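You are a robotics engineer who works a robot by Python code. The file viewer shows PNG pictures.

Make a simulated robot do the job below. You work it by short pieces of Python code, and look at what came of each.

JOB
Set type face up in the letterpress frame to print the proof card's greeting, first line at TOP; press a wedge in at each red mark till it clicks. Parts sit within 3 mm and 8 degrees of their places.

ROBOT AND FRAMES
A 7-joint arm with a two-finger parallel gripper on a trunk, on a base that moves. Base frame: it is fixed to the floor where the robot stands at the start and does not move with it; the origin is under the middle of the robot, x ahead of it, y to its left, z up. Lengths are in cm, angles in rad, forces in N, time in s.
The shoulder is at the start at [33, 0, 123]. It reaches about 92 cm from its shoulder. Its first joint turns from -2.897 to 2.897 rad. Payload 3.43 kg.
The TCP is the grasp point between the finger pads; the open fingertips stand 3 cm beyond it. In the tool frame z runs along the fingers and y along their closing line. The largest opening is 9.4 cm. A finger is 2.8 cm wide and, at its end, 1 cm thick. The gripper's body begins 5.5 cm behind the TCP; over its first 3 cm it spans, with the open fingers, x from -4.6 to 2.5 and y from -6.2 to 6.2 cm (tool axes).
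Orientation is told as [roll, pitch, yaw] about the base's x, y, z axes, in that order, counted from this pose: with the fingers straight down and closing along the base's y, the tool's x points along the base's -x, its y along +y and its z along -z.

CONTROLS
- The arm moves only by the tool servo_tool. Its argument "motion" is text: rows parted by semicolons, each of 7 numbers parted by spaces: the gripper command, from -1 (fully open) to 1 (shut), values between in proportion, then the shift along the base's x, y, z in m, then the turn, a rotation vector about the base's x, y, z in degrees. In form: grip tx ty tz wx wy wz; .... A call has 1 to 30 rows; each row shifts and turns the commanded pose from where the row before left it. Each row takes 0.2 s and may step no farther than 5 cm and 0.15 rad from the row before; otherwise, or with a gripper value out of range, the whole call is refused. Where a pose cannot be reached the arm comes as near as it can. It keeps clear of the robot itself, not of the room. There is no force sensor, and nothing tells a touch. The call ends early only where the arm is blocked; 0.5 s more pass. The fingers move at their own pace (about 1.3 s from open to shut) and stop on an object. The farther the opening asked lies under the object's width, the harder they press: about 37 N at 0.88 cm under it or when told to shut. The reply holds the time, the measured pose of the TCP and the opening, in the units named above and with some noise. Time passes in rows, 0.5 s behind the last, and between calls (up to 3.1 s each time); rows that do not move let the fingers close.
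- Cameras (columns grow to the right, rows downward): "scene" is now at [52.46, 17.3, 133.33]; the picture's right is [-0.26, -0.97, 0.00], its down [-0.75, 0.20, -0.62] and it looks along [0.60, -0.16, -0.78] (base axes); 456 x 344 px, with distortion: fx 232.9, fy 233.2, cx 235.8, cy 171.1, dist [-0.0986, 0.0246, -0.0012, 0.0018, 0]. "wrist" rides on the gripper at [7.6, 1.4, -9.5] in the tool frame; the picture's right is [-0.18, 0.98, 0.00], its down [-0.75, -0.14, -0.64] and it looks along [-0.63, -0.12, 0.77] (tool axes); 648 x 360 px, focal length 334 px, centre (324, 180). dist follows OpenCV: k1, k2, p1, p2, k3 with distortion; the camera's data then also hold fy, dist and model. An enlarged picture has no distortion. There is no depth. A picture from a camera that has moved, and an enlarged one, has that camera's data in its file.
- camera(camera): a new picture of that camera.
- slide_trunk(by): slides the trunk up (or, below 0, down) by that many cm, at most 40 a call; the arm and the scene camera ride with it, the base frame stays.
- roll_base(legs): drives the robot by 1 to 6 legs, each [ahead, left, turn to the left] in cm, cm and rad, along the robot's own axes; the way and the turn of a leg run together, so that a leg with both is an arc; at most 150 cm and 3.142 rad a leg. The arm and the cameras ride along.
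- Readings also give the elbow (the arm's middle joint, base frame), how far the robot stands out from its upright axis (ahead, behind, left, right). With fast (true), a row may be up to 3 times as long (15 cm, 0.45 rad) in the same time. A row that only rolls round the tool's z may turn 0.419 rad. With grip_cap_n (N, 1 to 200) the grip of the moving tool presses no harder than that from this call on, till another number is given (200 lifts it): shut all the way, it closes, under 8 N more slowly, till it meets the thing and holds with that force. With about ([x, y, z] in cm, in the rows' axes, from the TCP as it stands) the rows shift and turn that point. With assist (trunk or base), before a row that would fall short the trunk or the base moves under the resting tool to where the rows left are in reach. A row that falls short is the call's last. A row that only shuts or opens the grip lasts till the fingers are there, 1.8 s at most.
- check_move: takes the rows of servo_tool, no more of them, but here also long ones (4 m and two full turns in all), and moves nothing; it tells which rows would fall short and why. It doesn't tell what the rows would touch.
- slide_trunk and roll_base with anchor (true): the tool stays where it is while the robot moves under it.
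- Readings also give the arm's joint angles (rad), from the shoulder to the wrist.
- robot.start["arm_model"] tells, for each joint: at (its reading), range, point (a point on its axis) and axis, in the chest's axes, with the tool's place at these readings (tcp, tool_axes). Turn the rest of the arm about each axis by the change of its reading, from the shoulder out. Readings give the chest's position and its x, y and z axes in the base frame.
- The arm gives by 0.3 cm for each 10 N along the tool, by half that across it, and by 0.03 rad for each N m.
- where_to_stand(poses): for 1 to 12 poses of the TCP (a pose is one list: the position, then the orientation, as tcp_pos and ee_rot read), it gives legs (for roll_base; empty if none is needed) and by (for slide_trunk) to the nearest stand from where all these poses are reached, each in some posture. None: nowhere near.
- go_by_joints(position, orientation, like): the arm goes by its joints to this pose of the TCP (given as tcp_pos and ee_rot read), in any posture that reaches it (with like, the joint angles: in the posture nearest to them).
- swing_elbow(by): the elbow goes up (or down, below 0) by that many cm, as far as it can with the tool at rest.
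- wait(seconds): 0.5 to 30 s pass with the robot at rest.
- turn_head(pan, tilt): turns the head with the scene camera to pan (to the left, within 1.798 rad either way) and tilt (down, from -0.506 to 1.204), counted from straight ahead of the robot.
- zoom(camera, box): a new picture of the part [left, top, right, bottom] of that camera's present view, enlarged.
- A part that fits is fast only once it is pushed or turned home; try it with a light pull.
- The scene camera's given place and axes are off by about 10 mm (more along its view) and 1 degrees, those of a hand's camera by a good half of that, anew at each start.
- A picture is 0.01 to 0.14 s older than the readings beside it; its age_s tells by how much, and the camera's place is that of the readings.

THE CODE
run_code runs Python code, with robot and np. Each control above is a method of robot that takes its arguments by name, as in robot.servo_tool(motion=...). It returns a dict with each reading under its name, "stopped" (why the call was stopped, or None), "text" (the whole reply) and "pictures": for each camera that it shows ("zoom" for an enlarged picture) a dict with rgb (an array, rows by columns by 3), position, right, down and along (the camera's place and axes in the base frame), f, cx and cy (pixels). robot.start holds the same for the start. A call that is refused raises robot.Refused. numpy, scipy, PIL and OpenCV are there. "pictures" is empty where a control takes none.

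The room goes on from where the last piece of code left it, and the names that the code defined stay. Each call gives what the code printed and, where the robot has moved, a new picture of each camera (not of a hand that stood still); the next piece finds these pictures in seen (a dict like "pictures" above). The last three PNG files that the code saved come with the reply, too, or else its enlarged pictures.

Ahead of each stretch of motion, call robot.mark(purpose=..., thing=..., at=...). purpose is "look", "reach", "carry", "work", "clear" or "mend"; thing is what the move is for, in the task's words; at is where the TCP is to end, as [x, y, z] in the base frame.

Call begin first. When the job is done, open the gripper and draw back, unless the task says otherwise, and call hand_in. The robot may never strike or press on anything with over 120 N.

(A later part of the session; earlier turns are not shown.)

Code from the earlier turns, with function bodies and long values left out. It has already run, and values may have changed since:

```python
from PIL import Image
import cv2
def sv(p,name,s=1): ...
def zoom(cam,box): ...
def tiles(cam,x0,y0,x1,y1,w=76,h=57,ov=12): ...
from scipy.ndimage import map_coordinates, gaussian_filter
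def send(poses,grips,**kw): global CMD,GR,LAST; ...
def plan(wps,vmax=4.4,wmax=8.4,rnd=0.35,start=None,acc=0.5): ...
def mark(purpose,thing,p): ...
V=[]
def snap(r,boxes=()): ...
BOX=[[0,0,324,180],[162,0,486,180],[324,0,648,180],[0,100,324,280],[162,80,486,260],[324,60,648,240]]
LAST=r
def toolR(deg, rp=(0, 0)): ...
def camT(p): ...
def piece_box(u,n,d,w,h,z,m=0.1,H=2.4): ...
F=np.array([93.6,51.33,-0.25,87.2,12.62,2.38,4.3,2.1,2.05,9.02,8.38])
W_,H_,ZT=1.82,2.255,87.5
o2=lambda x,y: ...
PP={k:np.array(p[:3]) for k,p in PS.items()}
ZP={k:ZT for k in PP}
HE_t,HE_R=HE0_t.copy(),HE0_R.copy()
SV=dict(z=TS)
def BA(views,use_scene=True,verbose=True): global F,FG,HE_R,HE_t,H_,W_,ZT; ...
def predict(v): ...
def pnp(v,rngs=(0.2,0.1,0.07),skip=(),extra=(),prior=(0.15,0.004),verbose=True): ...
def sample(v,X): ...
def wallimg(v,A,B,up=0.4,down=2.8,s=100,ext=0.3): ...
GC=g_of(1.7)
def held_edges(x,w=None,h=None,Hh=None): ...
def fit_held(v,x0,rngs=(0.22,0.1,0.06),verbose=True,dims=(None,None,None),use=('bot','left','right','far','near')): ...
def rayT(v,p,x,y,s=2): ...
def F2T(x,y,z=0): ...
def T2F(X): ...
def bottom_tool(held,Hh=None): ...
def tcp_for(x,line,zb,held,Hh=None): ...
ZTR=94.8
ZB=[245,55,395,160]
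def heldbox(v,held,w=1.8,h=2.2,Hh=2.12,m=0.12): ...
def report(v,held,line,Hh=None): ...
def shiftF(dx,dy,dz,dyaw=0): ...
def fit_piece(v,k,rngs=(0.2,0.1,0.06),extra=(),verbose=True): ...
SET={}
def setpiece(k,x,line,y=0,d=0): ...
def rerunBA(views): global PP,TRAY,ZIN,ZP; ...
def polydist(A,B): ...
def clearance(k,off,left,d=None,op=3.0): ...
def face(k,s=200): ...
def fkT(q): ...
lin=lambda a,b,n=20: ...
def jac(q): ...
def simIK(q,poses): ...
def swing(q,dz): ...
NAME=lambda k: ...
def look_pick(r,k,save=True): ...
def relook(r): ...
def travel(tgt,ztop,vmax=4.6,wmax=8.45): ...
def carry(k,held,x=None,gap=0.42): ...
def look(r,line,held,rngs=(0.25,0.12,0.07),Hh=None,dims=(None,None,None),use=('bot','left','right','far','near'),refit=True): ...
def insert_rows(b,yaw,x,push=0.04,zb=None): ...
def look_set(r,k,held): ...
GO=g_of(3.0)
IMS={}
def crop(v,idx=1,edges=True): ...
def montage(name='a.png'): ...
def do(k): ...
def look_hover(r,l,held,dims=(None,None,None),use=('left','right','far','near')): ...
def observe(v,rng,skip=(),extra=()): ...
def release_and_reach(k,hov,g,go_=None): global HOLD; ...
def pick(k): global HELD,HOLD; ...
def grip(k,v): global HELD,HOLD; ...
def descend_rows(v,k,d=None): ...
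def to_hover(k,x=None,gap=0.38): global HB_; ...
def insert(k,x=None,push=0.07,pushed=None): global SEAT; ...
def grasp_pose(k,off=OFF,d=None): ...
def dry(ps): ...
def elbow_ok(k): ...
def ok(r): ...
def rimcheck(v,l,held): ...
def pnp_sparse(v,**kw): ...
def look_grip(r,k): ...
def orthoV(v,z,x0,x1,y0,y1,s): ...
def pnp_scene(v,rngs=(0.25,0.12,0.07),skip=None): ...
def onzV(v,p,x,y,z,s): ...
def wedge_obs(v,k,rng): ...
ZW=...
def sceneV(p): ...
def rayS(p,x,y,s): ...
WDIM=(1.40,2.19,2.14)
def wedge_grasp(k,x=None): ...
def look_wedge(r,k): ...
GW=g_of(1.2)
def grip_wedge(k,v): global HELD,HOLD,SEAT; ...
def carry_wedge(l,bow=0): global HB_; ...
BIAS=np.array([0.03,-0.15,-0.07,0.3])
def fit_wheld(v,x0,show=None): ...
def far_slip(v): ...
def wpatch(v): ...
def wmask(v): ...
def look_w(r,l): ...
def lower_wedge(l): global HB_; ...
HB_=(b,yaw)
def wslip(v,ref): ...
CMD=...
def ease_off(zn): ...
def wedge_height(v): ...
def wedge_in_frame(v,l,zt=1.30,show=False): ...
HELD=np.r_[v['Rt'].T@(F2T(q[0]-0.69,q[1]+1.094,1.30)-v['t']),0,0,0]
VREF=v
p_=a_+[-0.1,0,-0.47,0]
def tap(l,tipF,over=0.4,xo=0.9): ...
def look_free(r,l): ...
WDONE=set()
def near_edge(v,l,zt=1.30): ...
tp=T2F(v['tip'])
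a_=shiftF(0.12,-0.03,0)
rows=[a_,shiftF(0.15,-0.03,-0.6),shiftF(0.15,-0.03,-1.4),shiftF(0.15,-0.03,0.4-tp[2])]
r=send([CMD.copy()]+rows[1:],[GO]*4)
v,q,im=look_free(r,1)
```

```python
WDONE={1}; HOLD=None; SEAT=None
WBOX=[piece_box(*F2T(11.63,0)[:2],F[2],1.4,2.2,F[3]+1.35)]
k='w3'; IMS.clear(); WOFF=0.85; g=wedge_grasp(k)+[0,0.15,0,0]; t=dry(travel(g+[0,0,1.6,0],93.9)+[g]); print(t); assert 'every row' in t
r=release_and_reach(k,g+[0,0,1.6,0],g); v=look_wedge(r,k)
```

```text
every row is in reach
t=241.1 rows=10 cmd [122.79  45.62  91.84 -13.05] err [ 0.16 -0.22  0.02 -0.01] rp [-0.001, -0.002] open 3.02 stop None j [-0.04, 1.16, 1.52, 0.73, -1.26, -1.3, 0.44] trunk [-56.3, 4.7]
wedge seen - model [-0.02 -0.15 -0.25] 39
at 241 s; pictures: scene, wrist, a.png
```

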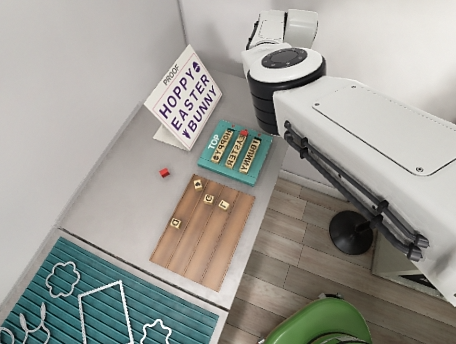

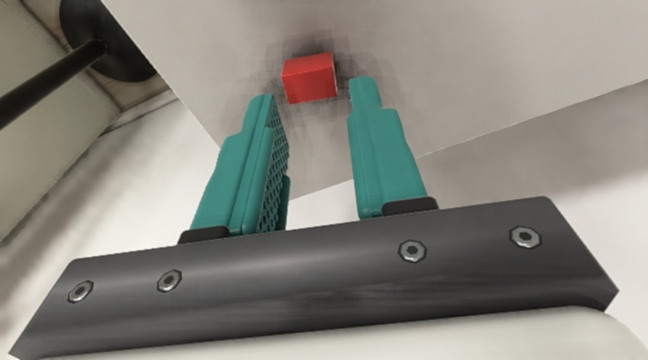

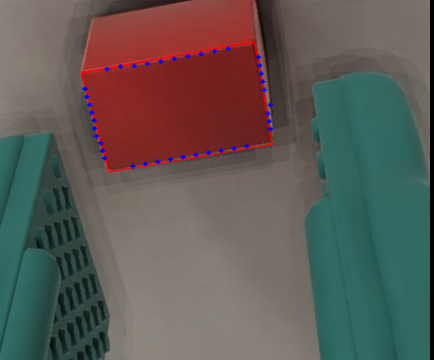

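```python
GW=GC; XW=11.60
def grip_wedge(k,v):
    global HELD,HOLD,SEAT,VREF
    g=wedge_grasp(k,v['wx']); er=v['eff']-v['cmd']; tgt=g-er*[.9,.9,.6,.7]-[0,.03,0,0]; D=tgt-CMD
    ps=[CMD+D*[.9,.9,.3,.9],CMD+D*[1,1,.8,1],tgt]; r=send(ps+[ps[-1]],[GO]*3+[GW]); ok(r); HOLD=k; SEAT=None
    v=snap(r,BOX+[ZB]); VREF=v; z0=0.5*(v['read'][2]+v['cmd'][2])-ZW
    h,im=fit_wheld(v,[WOFF+0.05,0.0,z0,0,0,0]); d=(h[:3]-HE_t)/(h[2]-HE_t[2]); h[:3]+=d*(0.5*(z0+h[2]+0.05)-h[2]); h[0]-=0.015; h[1]=-0.01; HELD=h; print('z0 %.2f held'%z0,HELD[:3])
    IMS['grip']=cv2.resize(im,None,fx=.5,fy=.5,interpolation=cv2.INTER_AREA)[:,110:540]; montage()
    assert abs(r['opening']-2.1)<0.15 and 0.55<HELD[0]<1.2,'check wedge grip'
def carry_wedge(l,bow=0):
    global HB_
    hov=np.r_[F2T(XW+0.08,(1-l)*F[6],0.4)-toolR(F[2])@(HELD[:3]+[0,0,WDIM[2]]),F[2]]-BIAS
    ps=travel(hov,ZTR+0.1)
    if bow:
        a_=CMD[:2].copy(); L_=np.linalg.norm(hov[:2]-a_)
        for p_ in ps: p_[:2]+=bow*np.sin(np.pi*np.linalg.norm(p_[:2]-a_)/L_)*np.array([-.5,-.86])
    mark('carry','wedge',hov-[0,0,1.0,0]); r=send(ps,[GW]*len(ps)); ok(r)
    v,b,yaw=look_w(r,l); HB_=(b,yaw); IMS['over']=crop(v); montage()
grip_wedge(k,v); BIAS=np.array([0.15,-0.08,-0.04,0.3]); carry_wedge(2)
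```

```text
t=242.6 rows=4 cmd [122.62  45.49  90.23 -13.3 ] err [ 0.04 -0.3  -0.01  0.23] rp [0.001, -0.002] open 2.13 stop None j [-0.04, 1.14, 1.52, 0.7, -1.25, -1.27, 0.45] trunk [-56.3, 4.7]
wedge in hand [0.89 0.04 2.03]
z0 2.14 held [ 0.83 -0.01  2.11]
t=245.2 rows=10 cmd [106.14  47.92  92.7    0.52] err [ 0.15 -0.15  0.06 -0.06] rp [0.002, 0.001] open 2.13 stop None j [-0.61, 1.15, 1.72, 1.41, -1.16, -1.38, 0.04] trunk [-56.3, 4.7]
pnp n=87 med=0.38 tip-cmd [ 0.326 -0.024 -0.015  0.412] tilt(deg u,n) [-0.    0.11] sd [0.011 0.009 0.015]
bottom centre in channel [11.857  0.054  0.425] yaw 0.11 lean [-0.    0.11]
top x 11.857 (gap centre 11.600) slip in hand -0.00
at 245 s; pictures: scene, wrist, a.png
```

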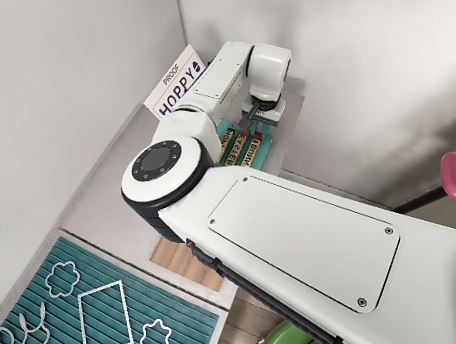

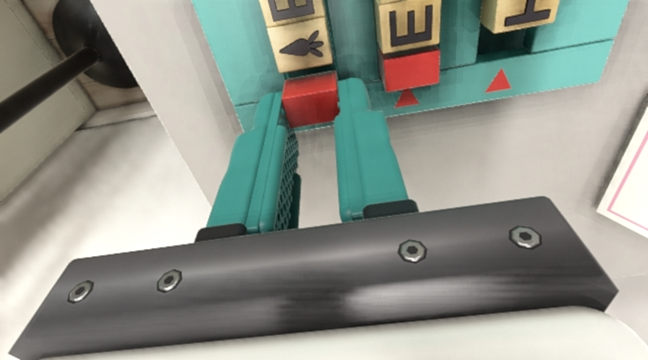

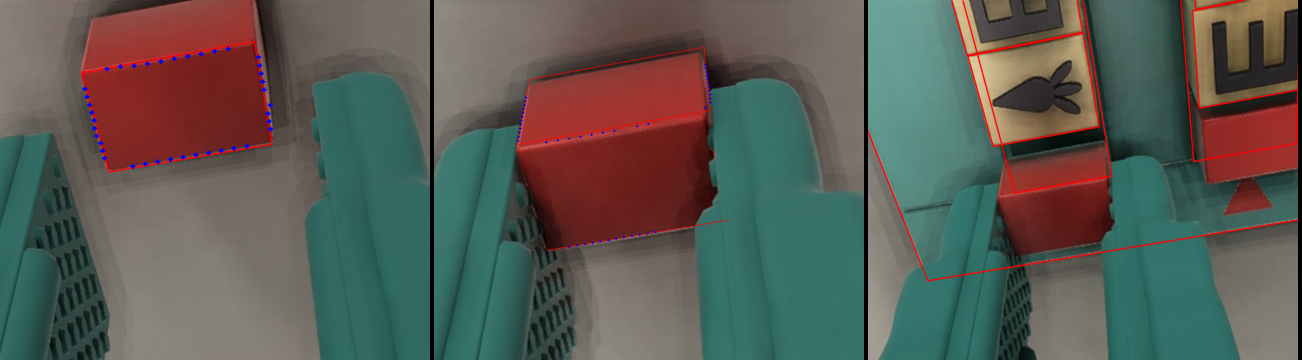

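```python
def set_wedge(l):
    global HOLD
    b,yaw=HB_; e_=V[-1]['eff']-V[-1]['cmd']-BIAS; dn=float(np.clip(0.02-0.4*e_[1],-0.02,0.08)); dx=11.55-b[0]; dy=-b[1]-dn; dw=-.8*yaw
    rows=[shiftF(dx*.85,dy*.85,-(b[2]-0.25),dw),shiftF(dx,dy,-(b[2]-0.05),dw),shiftF(dx,dy,-(b[2]+0.35),dw),shiftF(dx,dy,-0.56-b[2],dw)]
    r=send(rows,[GW]*4); ok(r); v,b,yaw=look_w(r,l); print(wedge_in_frame(v,l)[0].round(3).tolist()); IMS['in']=crop(v,edges=False); montage()
    assert b[2]<-0.4 and abs(v['ws'])<0.1,'check wedge'
    mark('clear','wedge',CMD); r=send([CMD.copy()],[GO]); HOLD=None
    v,q,im=look_free(r,l); print('near edge',near_edge(v,l)); return v
v=set_wedge(2); sv(zoom('wrist',[220,20,460,200]),'b.png',1.5)
```

```text
t=246.2 rows=4 cmd [105.84  47.86  91.72   0.43] err [-0.02 -0.23  0.12  0.03] rp [0.004, 0.001] open 2.13 stop None j [-0.62, 1.13, 1.73, 1.41, -1.15, -1.36, 0.05] trunk [-56.3, 4.7]
pnp n=102 med=0.46 tip-cmd [ 0.237 -0.065  0.035  0.444] tilt(deg u,n) [-0.04  0.2 ] sd [0.011 0.007 0.013]
bottom centre in channel [11.46  -0.034 -0.509] yaw 0.05 lean [-0.04  0.2 ]
top x 11.461 (gap centre 11.600) slip in hand -0.01
[12.262, -1.2, 7.267]
t=247.2 rows=1 cmd [105.84  47.86  91.72   0.43] err [ 0.02 -0.42 -0.06  0.03] rp [0.004, 0.001] open 3.0 stop None j [-0.62, 1.13, 1.73, 1.41, -1.15, -1.36, 0.04] trunk [-56.3, 4.7]
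pnp n=105 med=0.39 tip-cmd [ 0.289 -0.152 -0.009  0.488] tilt(deg u,n) [-0.    0.27] sd [0.01  0.007 0.013]
wedge [12.423, -1.093, 0.155] tip [12.34 -4.31  0.69]
near edge 11.015
at 247 s; pictures: scene, wrist, a.png, b.png
```

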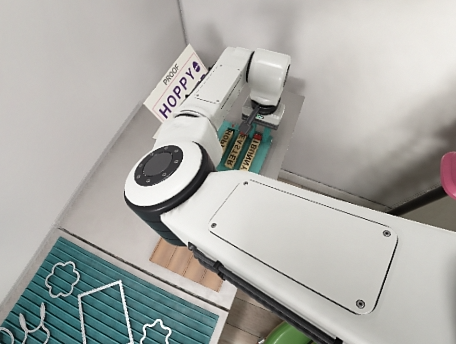

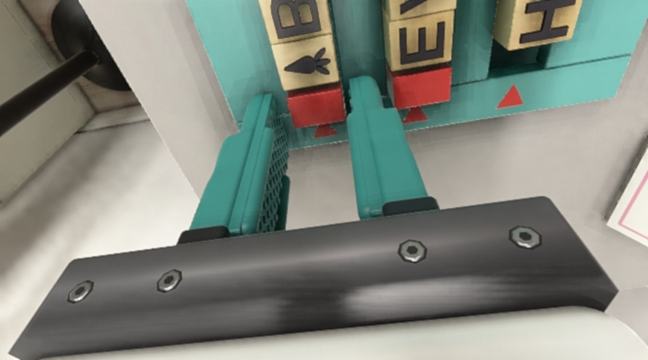

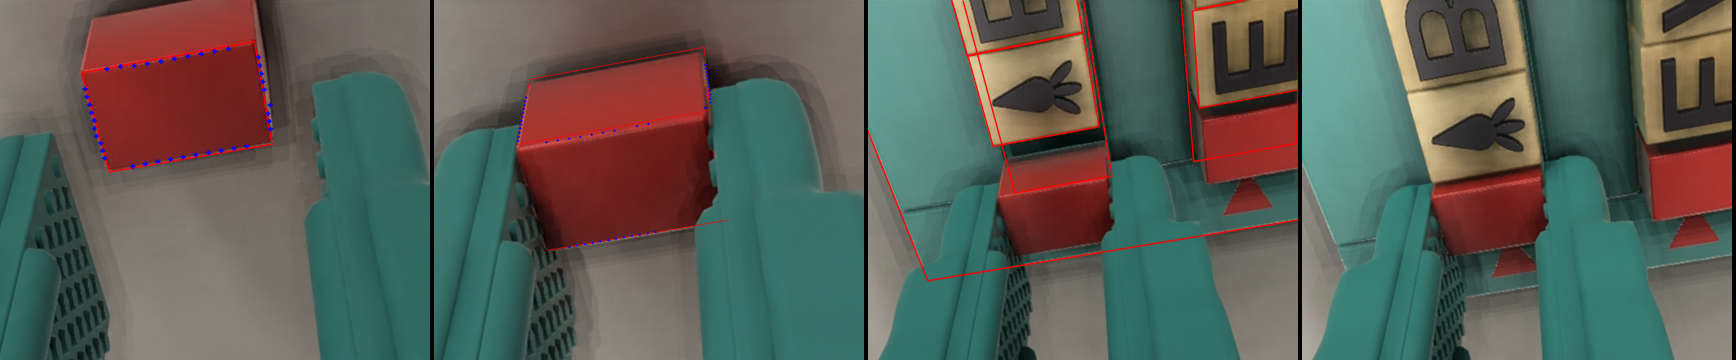

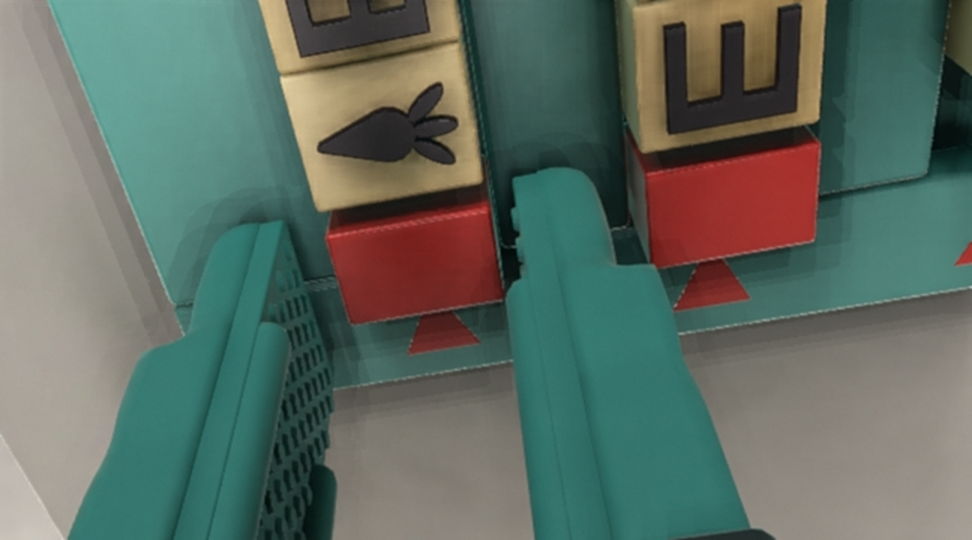

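```python
r=tap(2,T2F(v['tip']),over=0.45); v,q,im=look_free(r,2); print('near edges: bottom',near_edge(v,2),'middle',near_edge(v,1),'before',near_edge(V[-2],2),near_edge(V[-2],1))
sv(zoom('wrist',[220,20,460,200]),'b.png',1.5)
```

```text
t=250.6 rows=10 cmd [106.02  47.98  93.12   0.43] err [ 0.1  -0.3  -0.14  0.03] rp [0.005, 0.0] open 0.02 stop None j [-0.62, 1.16, 1.72, 1.43, -1.18, -1.38, 0.04] trunk [-56.3, 4.7]
pnp n=96 med=0.32 tip-cmd [ 0.244 -0.04  -0.088  0.445] tilt(deg u,n) [-0.08  0.18] sd [0.011 0.009 0.013]
wedge [12.168, -1.076, -4.306] tip [12.49 -4.08  2.02]
near edges: bottom 10.935 middle 10.945 before 11.015 10.945
at 251 s; pictures: scene, wrist, b.png
```

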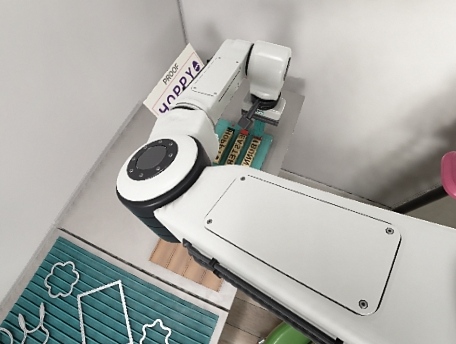

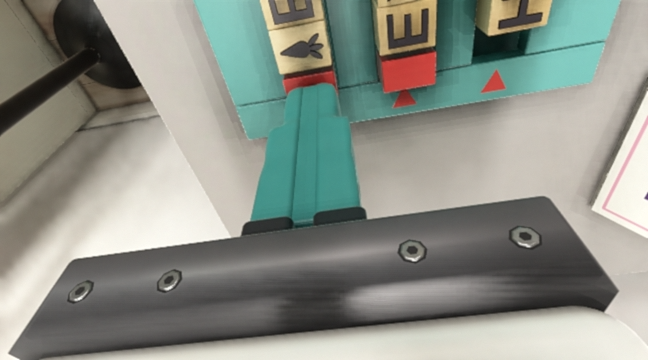

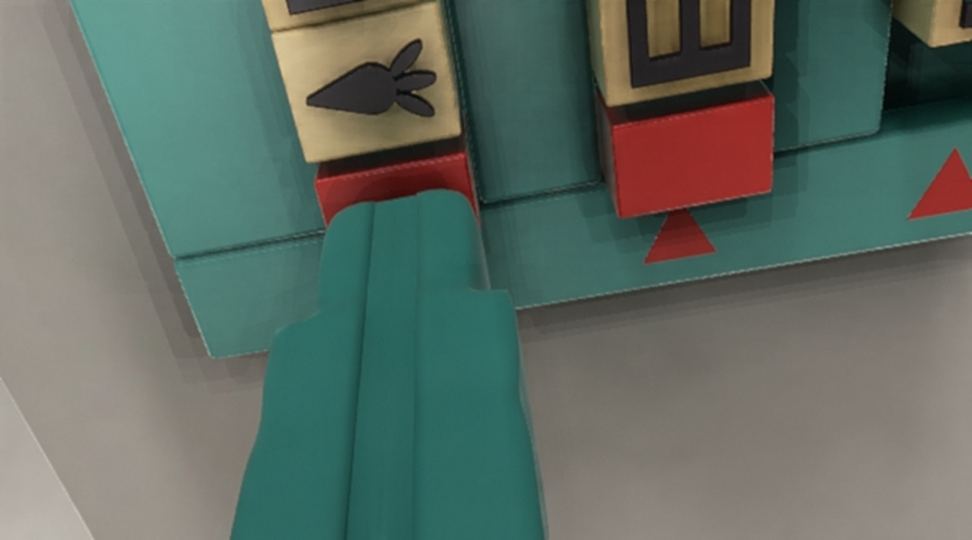

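```python
WDONE={1,2}; WBOX.append(piece_box(*F2T(11.63,-F[6])[:2],F[2],1.4,2.2,F[3]+1.35))
k='w1'; IMS.clear(); g=wedge_grasp(k)+[0,0.08,0,0]; ps=travel(g+[0,0,1.6,0],94.0)
a_=CMD[:2].copy(); L_=np.linalg.norm(g[:2]-a_)
for p_ in ps: p_[:2]+=1.5*np.sin(np.pi*min(1,np.linalg.norm(p_[:2]-a_)/L_))*np.array([-.7,-.7])
print(max(np.linalg.norm(np.diff(np.array([CMD]+ps)[:,:3],axis=0),axis=1))); t=dry(ps+[g]); print(t); assert 'every row' in t
Q=simIK(LAST['joint angles'],ps); print(Q[:,1].max(),jac(Q[-1])[3][3])
mark('reach','wedge',g); r=send(ps,[GO]*len(ps)); ok(r); v=look_wedge(r,k)
```

```text
4.160245020966457
every row is in reach
1.1771769236100025 [ 61.48  48.57 121.37]
t=253.6 rows=13 cmd [86.1  68.68 91.84 55.88] err [-0.13 -0.27 -0.02  0.1 ] rp [0.003, -0.004] open 2.97 stop None j [-1.0, 1.14, 1.62, 1.1, -1.2, -1.33, -0.21] trunk [-56.3, 4.7]
wedge seen - model [ 0.01  0.08 -0.39] 40
at 254 s; pictures: scene, wrist, a.png
```

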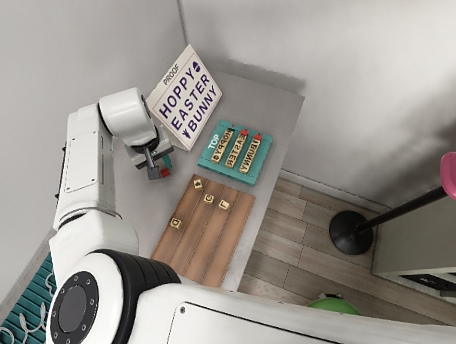

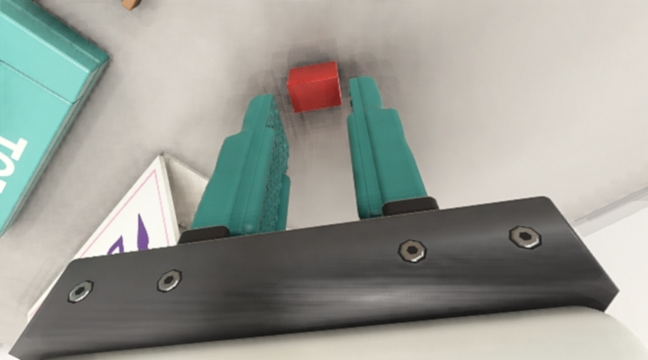

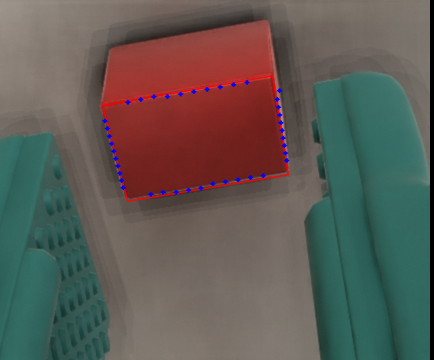

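```python
grip_wedge(k,v); BIAS=np.array([0.03,-0.1,-0.08,0.1]); carry_wedge(0,bow=2.0)
```

```text
t=255.2 rows=4 cmd [86.23 68.88 90.24 55.42] err [-0.13 -0.15 -0.02  0.39] rp [0.004, -0.004] open 2.12 stop None j [-0.97, 1.12, 1.62, 1.04, -1.19, -1.31, -0.18] trunk [-56.3, 4.7]
wedge in hand [1.04 0.04 2.07]
z0 2.14 held [ 0.99 -0.01  2.13]
t=258.3 rows=13 cmd [106.3   56.33  92.77   0.72] err [-0.08 -0.19 -0.17  0.2 ] rp [0.001, 0.0] open 2.12 stop None j [-0.58, 1.18, 1.66, 1.15, -1.24, -1.34, 0.29] trunk [-56.3, 4.7]
pnp n=136 med=0.37 tip-cmd [ 0.074 -0.101 -0.172  0.594] tilt(deg u,n) [-0.18 -0.01] sd [0.01  0.007 0.013]
bottom centre in channel [11.72  -0.011  0.311] yaw 0.49 lean [-0.18 -0.01]
top x 11.727 (gap centre 11.600) slip in hand -0.00
at 258 s; pictures: scene, wrist, a.png
```

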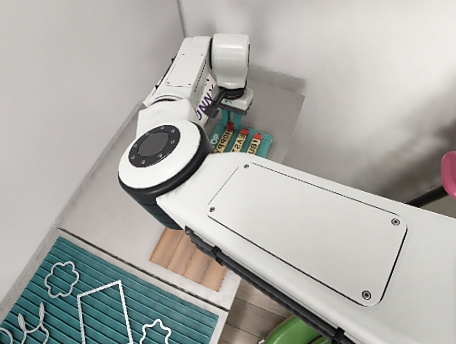

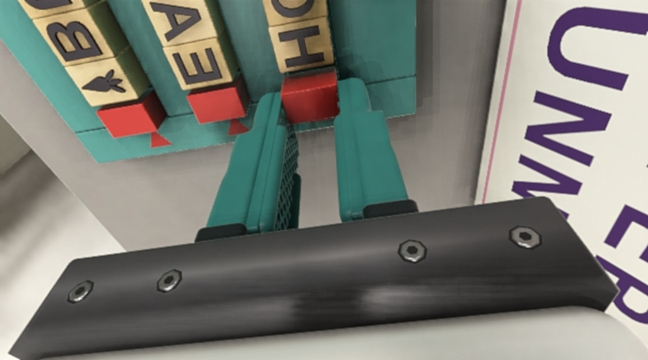

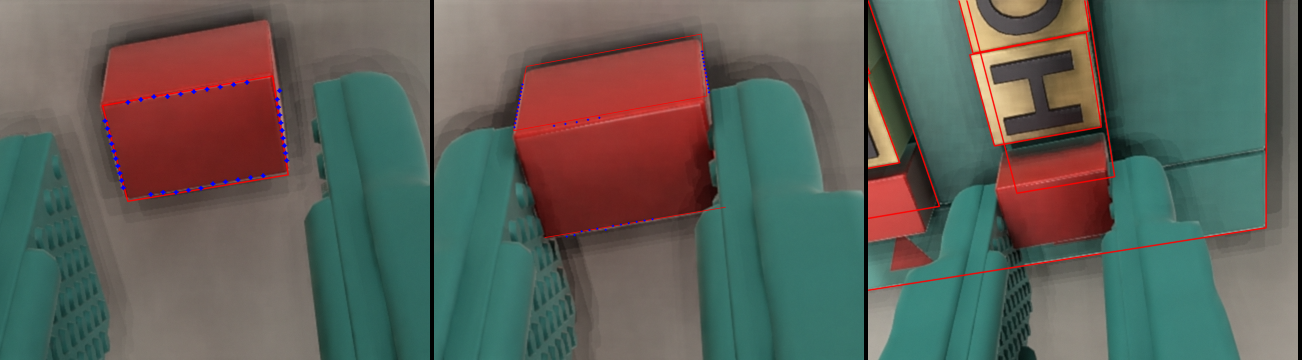

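```python
v=set_wedge(0); ne=near_edge(v,0); sv(zoom('wrist',[160,20,400,200]),'b.png',1.5)
assert 10.98<ne<11.06,'not on the catch'
r=tap(0,T2F(v['tip']),over=0.45); v,q,im=look_free(r,0); print('near edges',[near_edge(v,l) for l in range(3)],'before',[near_edge(V[-2],l) for l in range(3)])
sv(zoom('wrist',[60,20,400,200]),'c.png',1.5)
```

```text
t=259.5 rows=4 cmd [106.13  56.32  91.9    0.33] err [-0.05 -0.16 -0.06  0.13] rp [0.0, 0.002] open 2.12 stop None j [-0.58, 1.17, 1.67, 1.14, -1.23, -1.32, 0.3] trunk [-56.3, 4.7]
pnp n=138 med=0.36 tip-cmd [ 0.038 -0.047 -0.095  0.531] tilt(deg u,n) [-0.23 -0.08] sd [0.01  0.006 0.012]
bottom centre in channel [11.508  0.041 -0.482] yaw 0.04 lean [-0.23 -0.08]
top x 11.516 (gap centre 11.600) slip in hand -0.00
[12.417, -1.129, 0.77]
t=260.2 rows=1 cmd [106.13  56.32  91.9    0.33] err [-0.   -0.11 -0.11  0.13] rp [0.0, 0.003] open 3.02 stop None j [-0.58, 1.17, 1.67, 1.13, -1.23, -1.32, 0.31] trunk [-56.3, 4.7]
pnp n=144 med=0.37 tip-cmd [ 0.036 -0.006 -0.148  0.555] tilt(deg u,n) [-0.25 -0.08] sd [0.009 0.006 0.012]
wedge [12.409, -1.14, 0.614] tip [12.5   4.29  0.73]
near edge 11.01
t=263.4 rows=10 cmd [106.16  56.23  93.26   0.33] err [ 0.02 -0.24 -0.05  0.08] rp [-0.002, 0.004] open 0.0 stop None j [-0.59, 1.18, 1.65, 1.17, -1.23, -1.35, 0.29] trunk [-56.3, 4.7]
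pnp n=140 med=0.36 tip-cmd [ 0.116 -0.113 -0.008  0.494] tilt(deg u,n) [-0.21 -0.09] sd [0.01  0.007 0.013]
wedge [12.309, -1.097, 14.627] tip [12.61  4.09  2.24]
near edges [10.945, 10.945, 10.945] before [11.01, 10.95, 10.95]
at 263 s; pictures: scene, wrist, a.png, b.png, c.png
```

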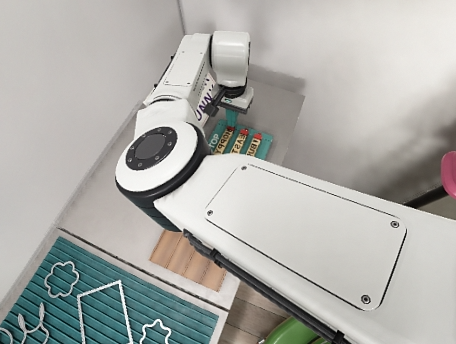

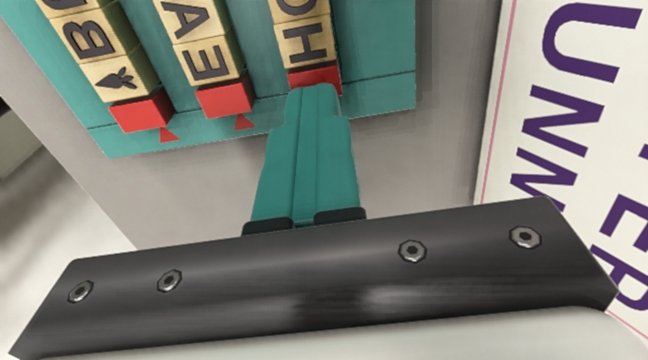

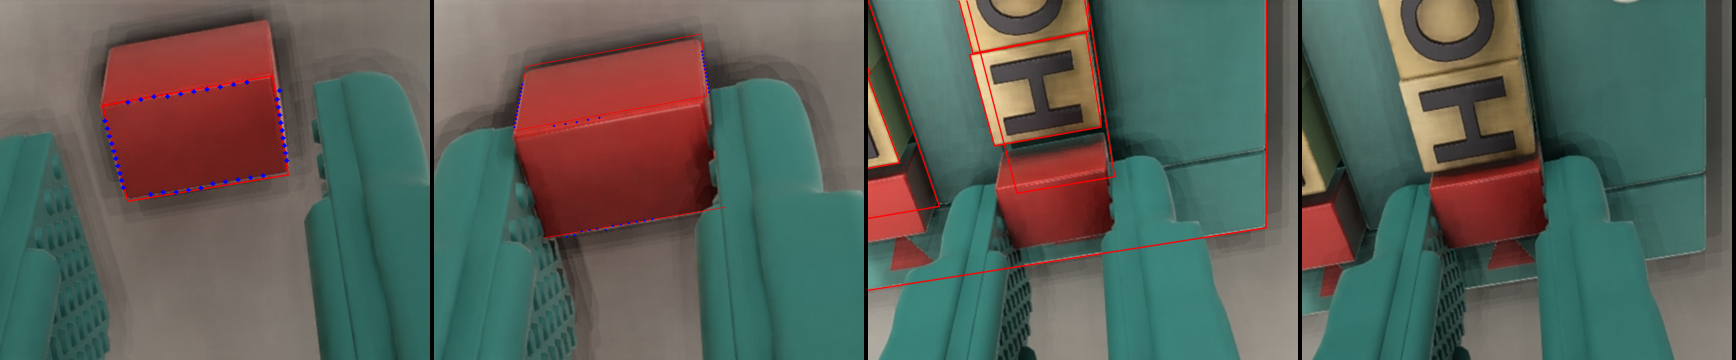

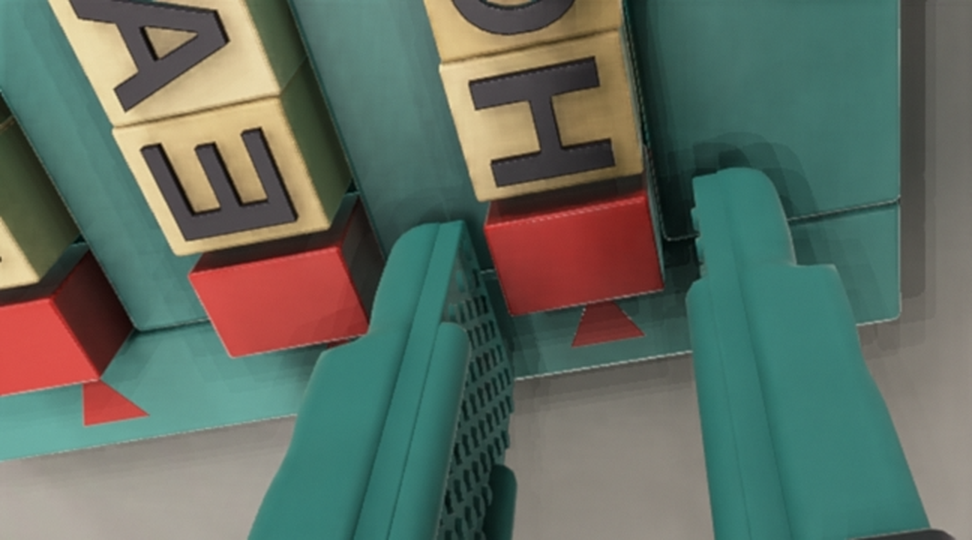

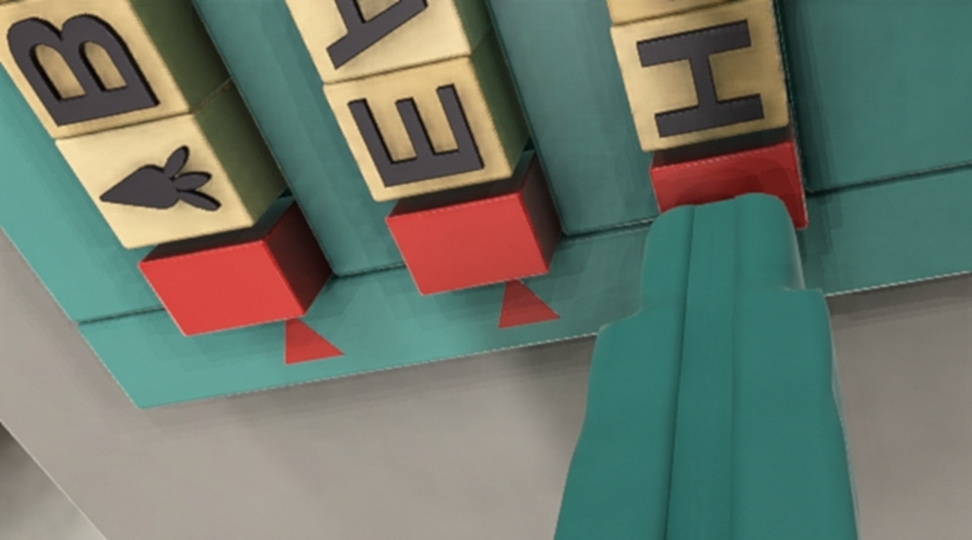

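```python
tgt=np.array([113,33,103,CMD[3]]); ps=plan([CMD+[0.5,-1.5,4,0],tgt],rnd=0.5); t=dry(ps); print(t); assert 'every row' in t
mark('clear','letterpress frame',tgt); r=send(ps,[-1]*len(ps)); ok(r)
SV3=dict(z=tiles('scene',185,85,300,195)); c_,R_=camT(SV3['z'][0]); SV3['c']=c_+(SV['c']-SV['c0']); SV3['R']=R_@(SV['R0'].T@SV['R'])
pnp_scene(SV3)
im=orthoV(SV3,1.33,-2.5,15,-9,9.5,45); Image.fromarray(np.hstack([im,im[:,::-1]])).save('a.png')
for j in SET:
    x=fit_piece(SV3,j,rngs=(0.1,0.06)); y=T2F(np.r_[x[:2],0])[:2]-[0,(1-SET[j])*F[6]]; print(j,y.round(2),'%.1f'%(x[2]-F[2]),end=' | ')
print(); print([ (near_edge(SV3,l),wedge_in_frame(SV3,l)[0].round(2).tolist()) for l in range(3)])
sv(zoom('scene',[130,30,320,260]),'b.png',2)
```

```text
every row is in reach
t=265.7 rows=9 cmd [113.    33.   103.     0.33] err [ 0.13 -0.28 -0.09  0.3 ] rp [0.003, 0.002] open 9.42 stop None j [-0.33, 1.25, 1.6, 1.64, -1.24, -1.56, -0.4] trunk [-56.3, 4.7]
scene pnp 21 0.38 [ 0.24  0.16 -0.36 -0.07  0.12  0.14]
egg [0.86 0.01] -0.3 | Y2 [2.77 0.04] 0.6 | few
P2 [ 4.44 -0.01] 0.0 | few
P1 [6.22 0.02] 0.0 | few
O [8.   0.05] 0.0 | few
H [ 9.78 -0.02] 0.0 | Y1 [0.97 0.09] 1.1 | N2 [ 2.71 -0.  ] 1.5 | few
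N1 [4.45 0.  ] 0.0 | few
U [ 6.22 -0.01] 0.0 | few
B [ 8. -0.] 0.0 | few
carrot [9.78 0.01] 0.0 | few
R [0.91 0.03] -0.5 | E1 [ 2.68 -0.02] 0.6 | few
T [ 4.44 -0.  ] 0.0 | few
S [ 6.22 -0.01] 0.0 | few
A [8.   0.05] 0.0 | few
E2 [ 9.78 -0.01] 0.0 | 
[(10.915, [12.46, -1.07, -9.71]), (11.195, [12.29, -1.12, -3.15]), (11.04, [12.24, -1.06, 3.8])]
at 266 s; pictures: scene, wrist, a.png, b.png
```

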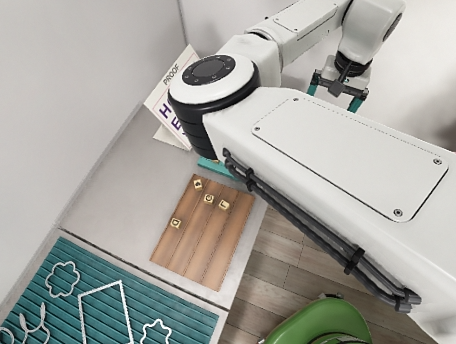

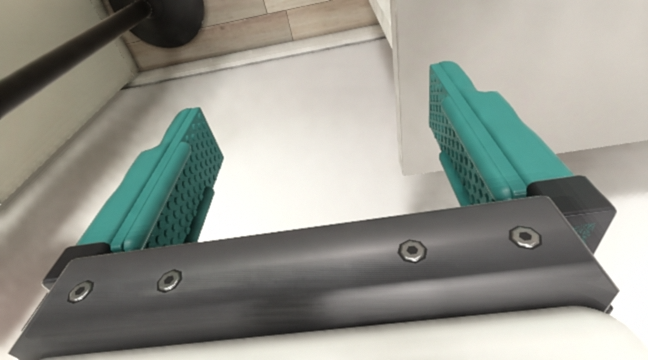

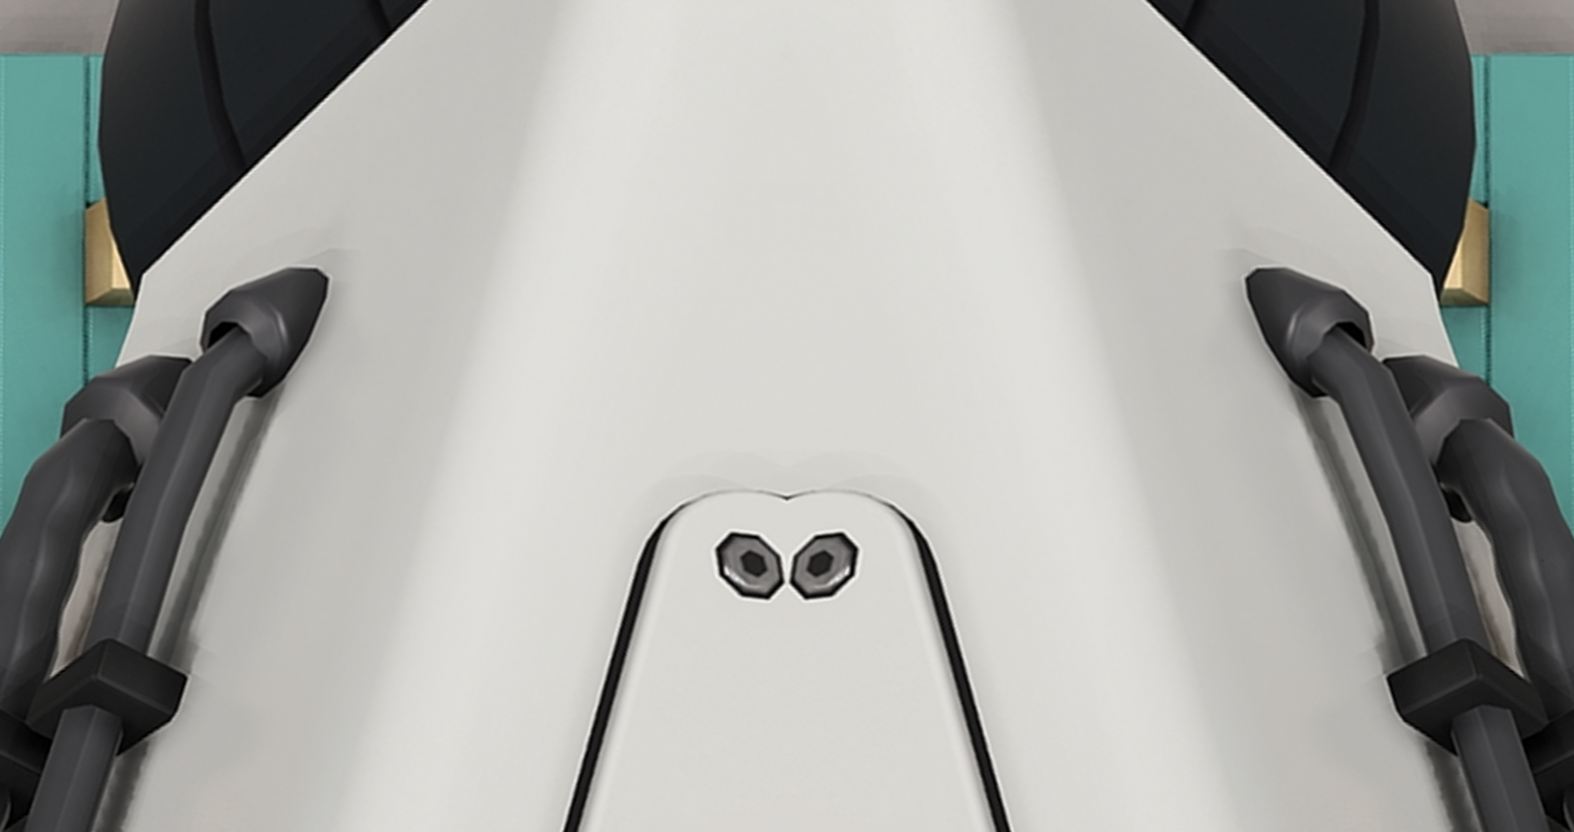

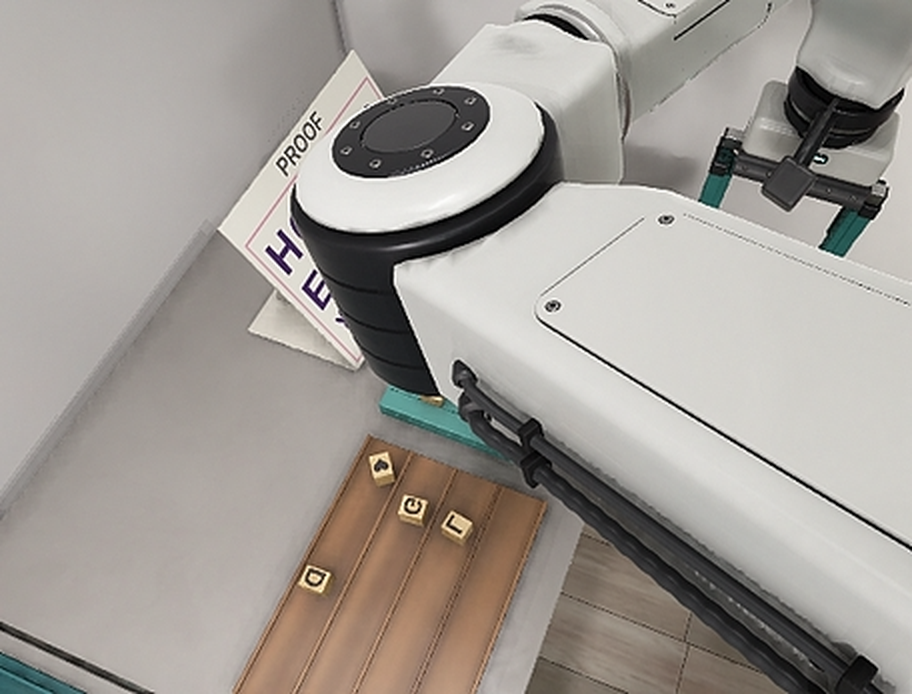

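```python
tgt=np.array([117,19,105,CMD[3]]); ps=plan([tgt]); t=dry(ps); Q=simIK(LAST['joint angles'],ps); print(t,Q[-1]); assert 'every row' in t and Q[-1][0]>0.05
mark('clear','letterpress frame',tgt); r=send(ps,[-1]*len(ps)); ok(r)
SV3=dict(z=tiles('scene',185,85,300,195)); c_,R_=camT(SV3['z'][0]); SV3['c']=c_+(SV['c']-SV['c0']); SV3['R']=R_@(SV['R0'].T@SV['R'])
pnp_scene(SV3)
im=orthoV(SV3,1.33,-2.5,15,-9,9.5,45); Image.fromarray(np.hstack([im,im[:,::-1]])).save('a.png')
for j in SET:
    x=fit_piece(SV3,j,rngs=(0.1,0.06)); y=T2F(np.r_[x[:2],0])[:2]-[0,(1-SET[j])*F[6]]; print(j,y.round(2),'%.1f'%(x[2]-F[2]),end=' | ')
print(); print([ (near_edge(SV3,l),wedge_in_frame(SV3,l)[0].round(2).tolist()) for l in range(3)])
sv(zoom('scene',[130,30,320,260]),'b.png',2)
```

```text
every row is in reach [-0.01  1.25  1.54  1.63 -1.25 -1.62 -0.68]
Traceback (most recent call last):
  File "code91", line 2, in <module>
    tgt=np.array([117,19,105,CMD[3]]); ps=plan([tgt]); t=dry(ps); Q=simIK(LAST['joint angles'],ps); print(t,Q[-1]); assert 'every row' in t and Q[-1][0]>0.05
                                                                                                                           ^^^^^^^^^^^^^^^^^^^^^^^^^^^^^^^^^^
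AssertionError
at 266 s; pictures: scene, wrist
```

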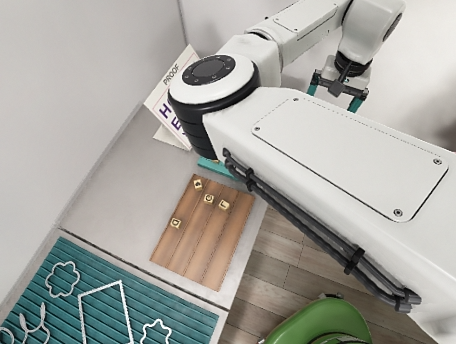

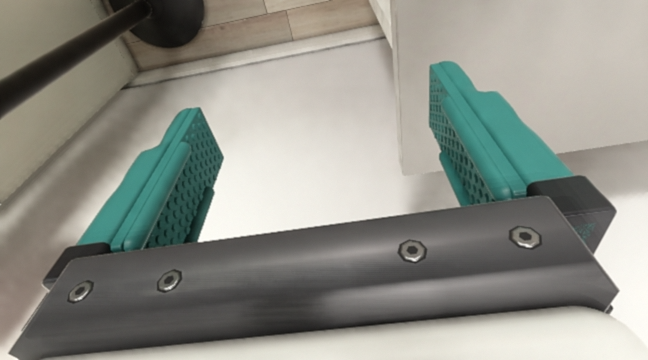

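```python
tgt=np.array([121,19,105,CMD[3]]); ps=plan([tgt]); t=dry(ps); Q=simIK(LAST['joint angles'],ps); print(t,Q[-1]); assert 'every row' in t and Q[-1][0]>0.03
mark('clear','letterpress frame',tgt); r=send(ps,[-1]*len(ps)); ok(r)
SV3=dict(z=tiles('scene',185,85,300,195)); c_,R_=camT(SV3['z'][0]); SV3['c']=c_+(SV['c']-SV['c0']); SV3['R']=R_@(SV['R0'].T@SV['R'])
pnp_scene(SV3)
im=orthoV(SV3,1.33,-2.5,15,-9,9.5,45); Image.fromarray(np.hstack([im,im[:,::-1]])).save('a.png')
for j in SET:
    x=fit_piece(SV3,j,rngs=(0.1,0.06)); y=T2F(np.r_[x[:2],0])[:2]-[0,(1-SET[j])*F[6]]; print(j,y.round(2),'%.1f'%(x[2]-F[2]),end=' | ')
print(); print([ (near_edge(SV3,l),wedge_in_frame(SV3,l)[0].round(2).tolist()) for l in range(3)])
sv(zoom('scene',[130,30,320,260]),'b.png',2)
```

```text
every row is in reach [ 0.07  1.26  1.51  1.47 -1.26 -1.6  -0.6 ]
t=267.1 rows=5 cmd [121.    19.   105.     0.33] err [ 0.04 -0.09 -0.28  0.3 ] rp [0.003, 0.004] open 9.42 stop None j [0.08, 1.25, 1.5, 1.46, -1.25, -1.61, -0.6] trunk [-56.3, 4.7]
scene pnp 101 0.36 [ 0.25  0.19 -0.26 -0.25 -0.37  0.31]
egg [0.86 0.  ] 0.8 | Y2 [2.7  0.04] 0.2 | P2 [4.48 0.01] 0.1 | P1 [6.26 0.07] -0.1 | O [8.04 0.06] 0.2 | H [9.78 0.  ] 0.3 | Y1 [0.85 0.06] 0.1 | N2 [2.7  0.11] 0.4 | N1 [4.49 0.06] -0.0 | U [6.26 0.06] 0.2 | B [8.03 0.07] 0.0 | carrot [9.77 0.06] -0.4 | R [0.85 0.04] 0.3 | E1 [2.7  0.05] 0.1 | T [4.47 0.06] 0.1 | S [6.25 0.04] 0.1 | A [8.03 0.09] 0.5 | E2 [9.76 0.02] 0.1 | 
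[(10.95, [12.32, -1.03, 0.42]), (10.95, [12.32, -1.01, 0.39]), (10.945, [12.32, -1.0, -0.51])]
at 267 s; pictures: scene, wrist, a.png, b.png
```

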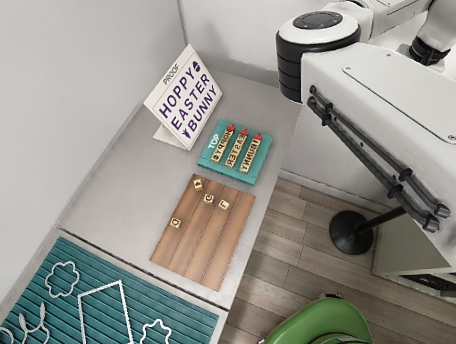

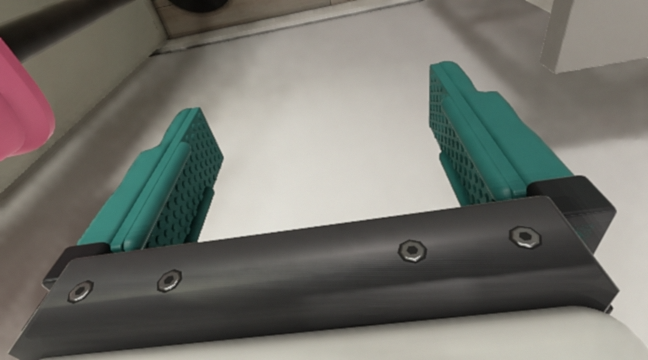

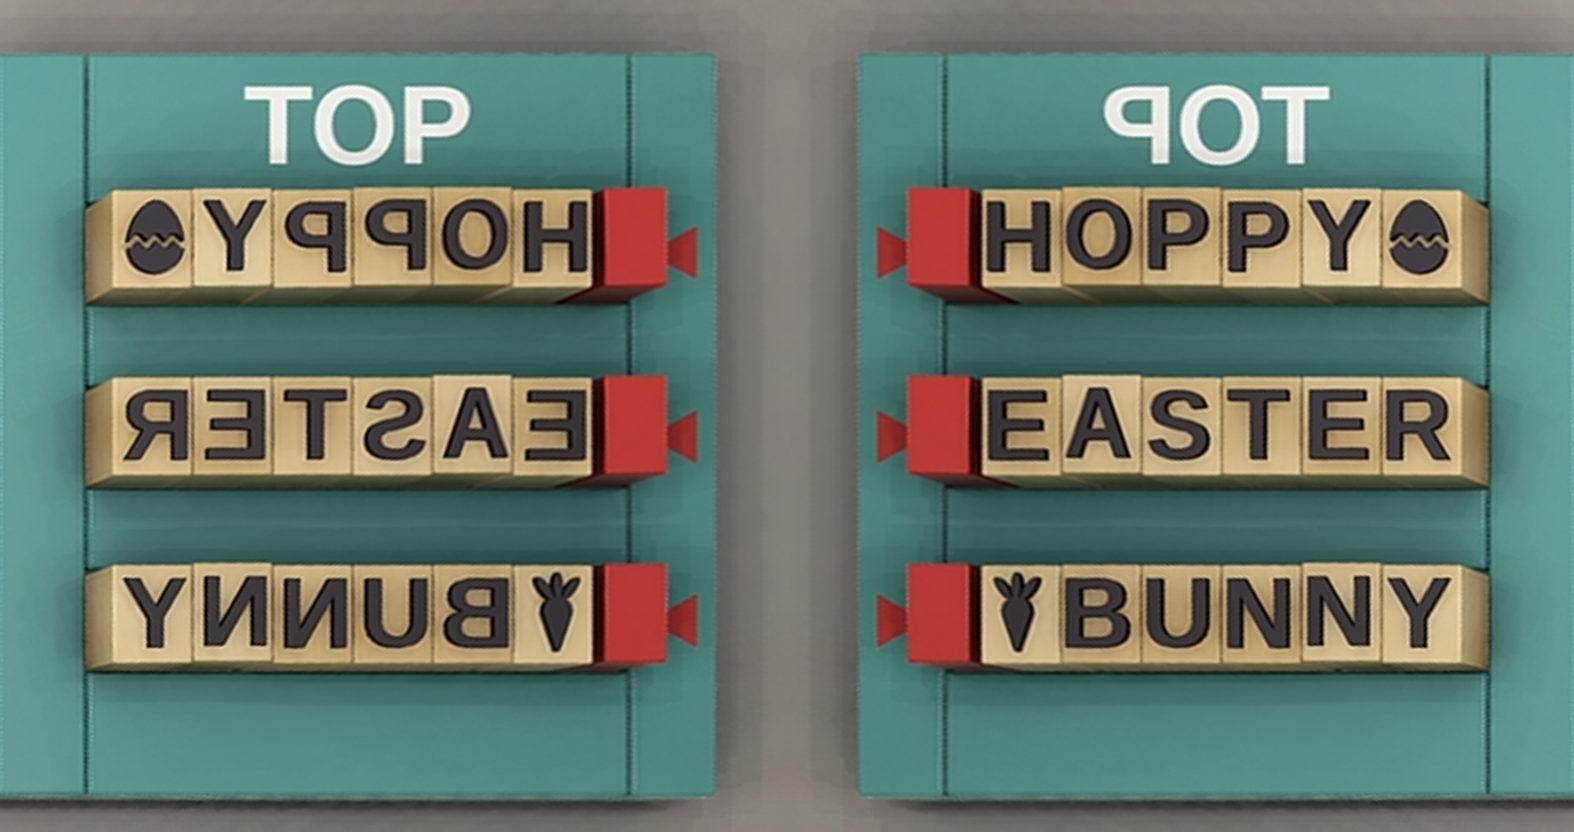

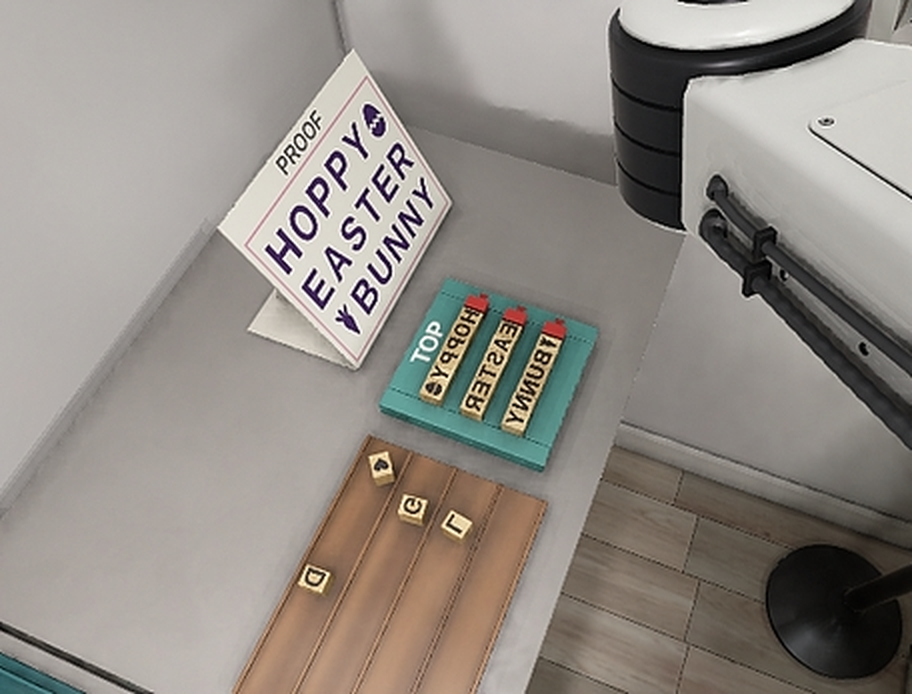

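Request:
hand_in()

```text
Handed in.
```

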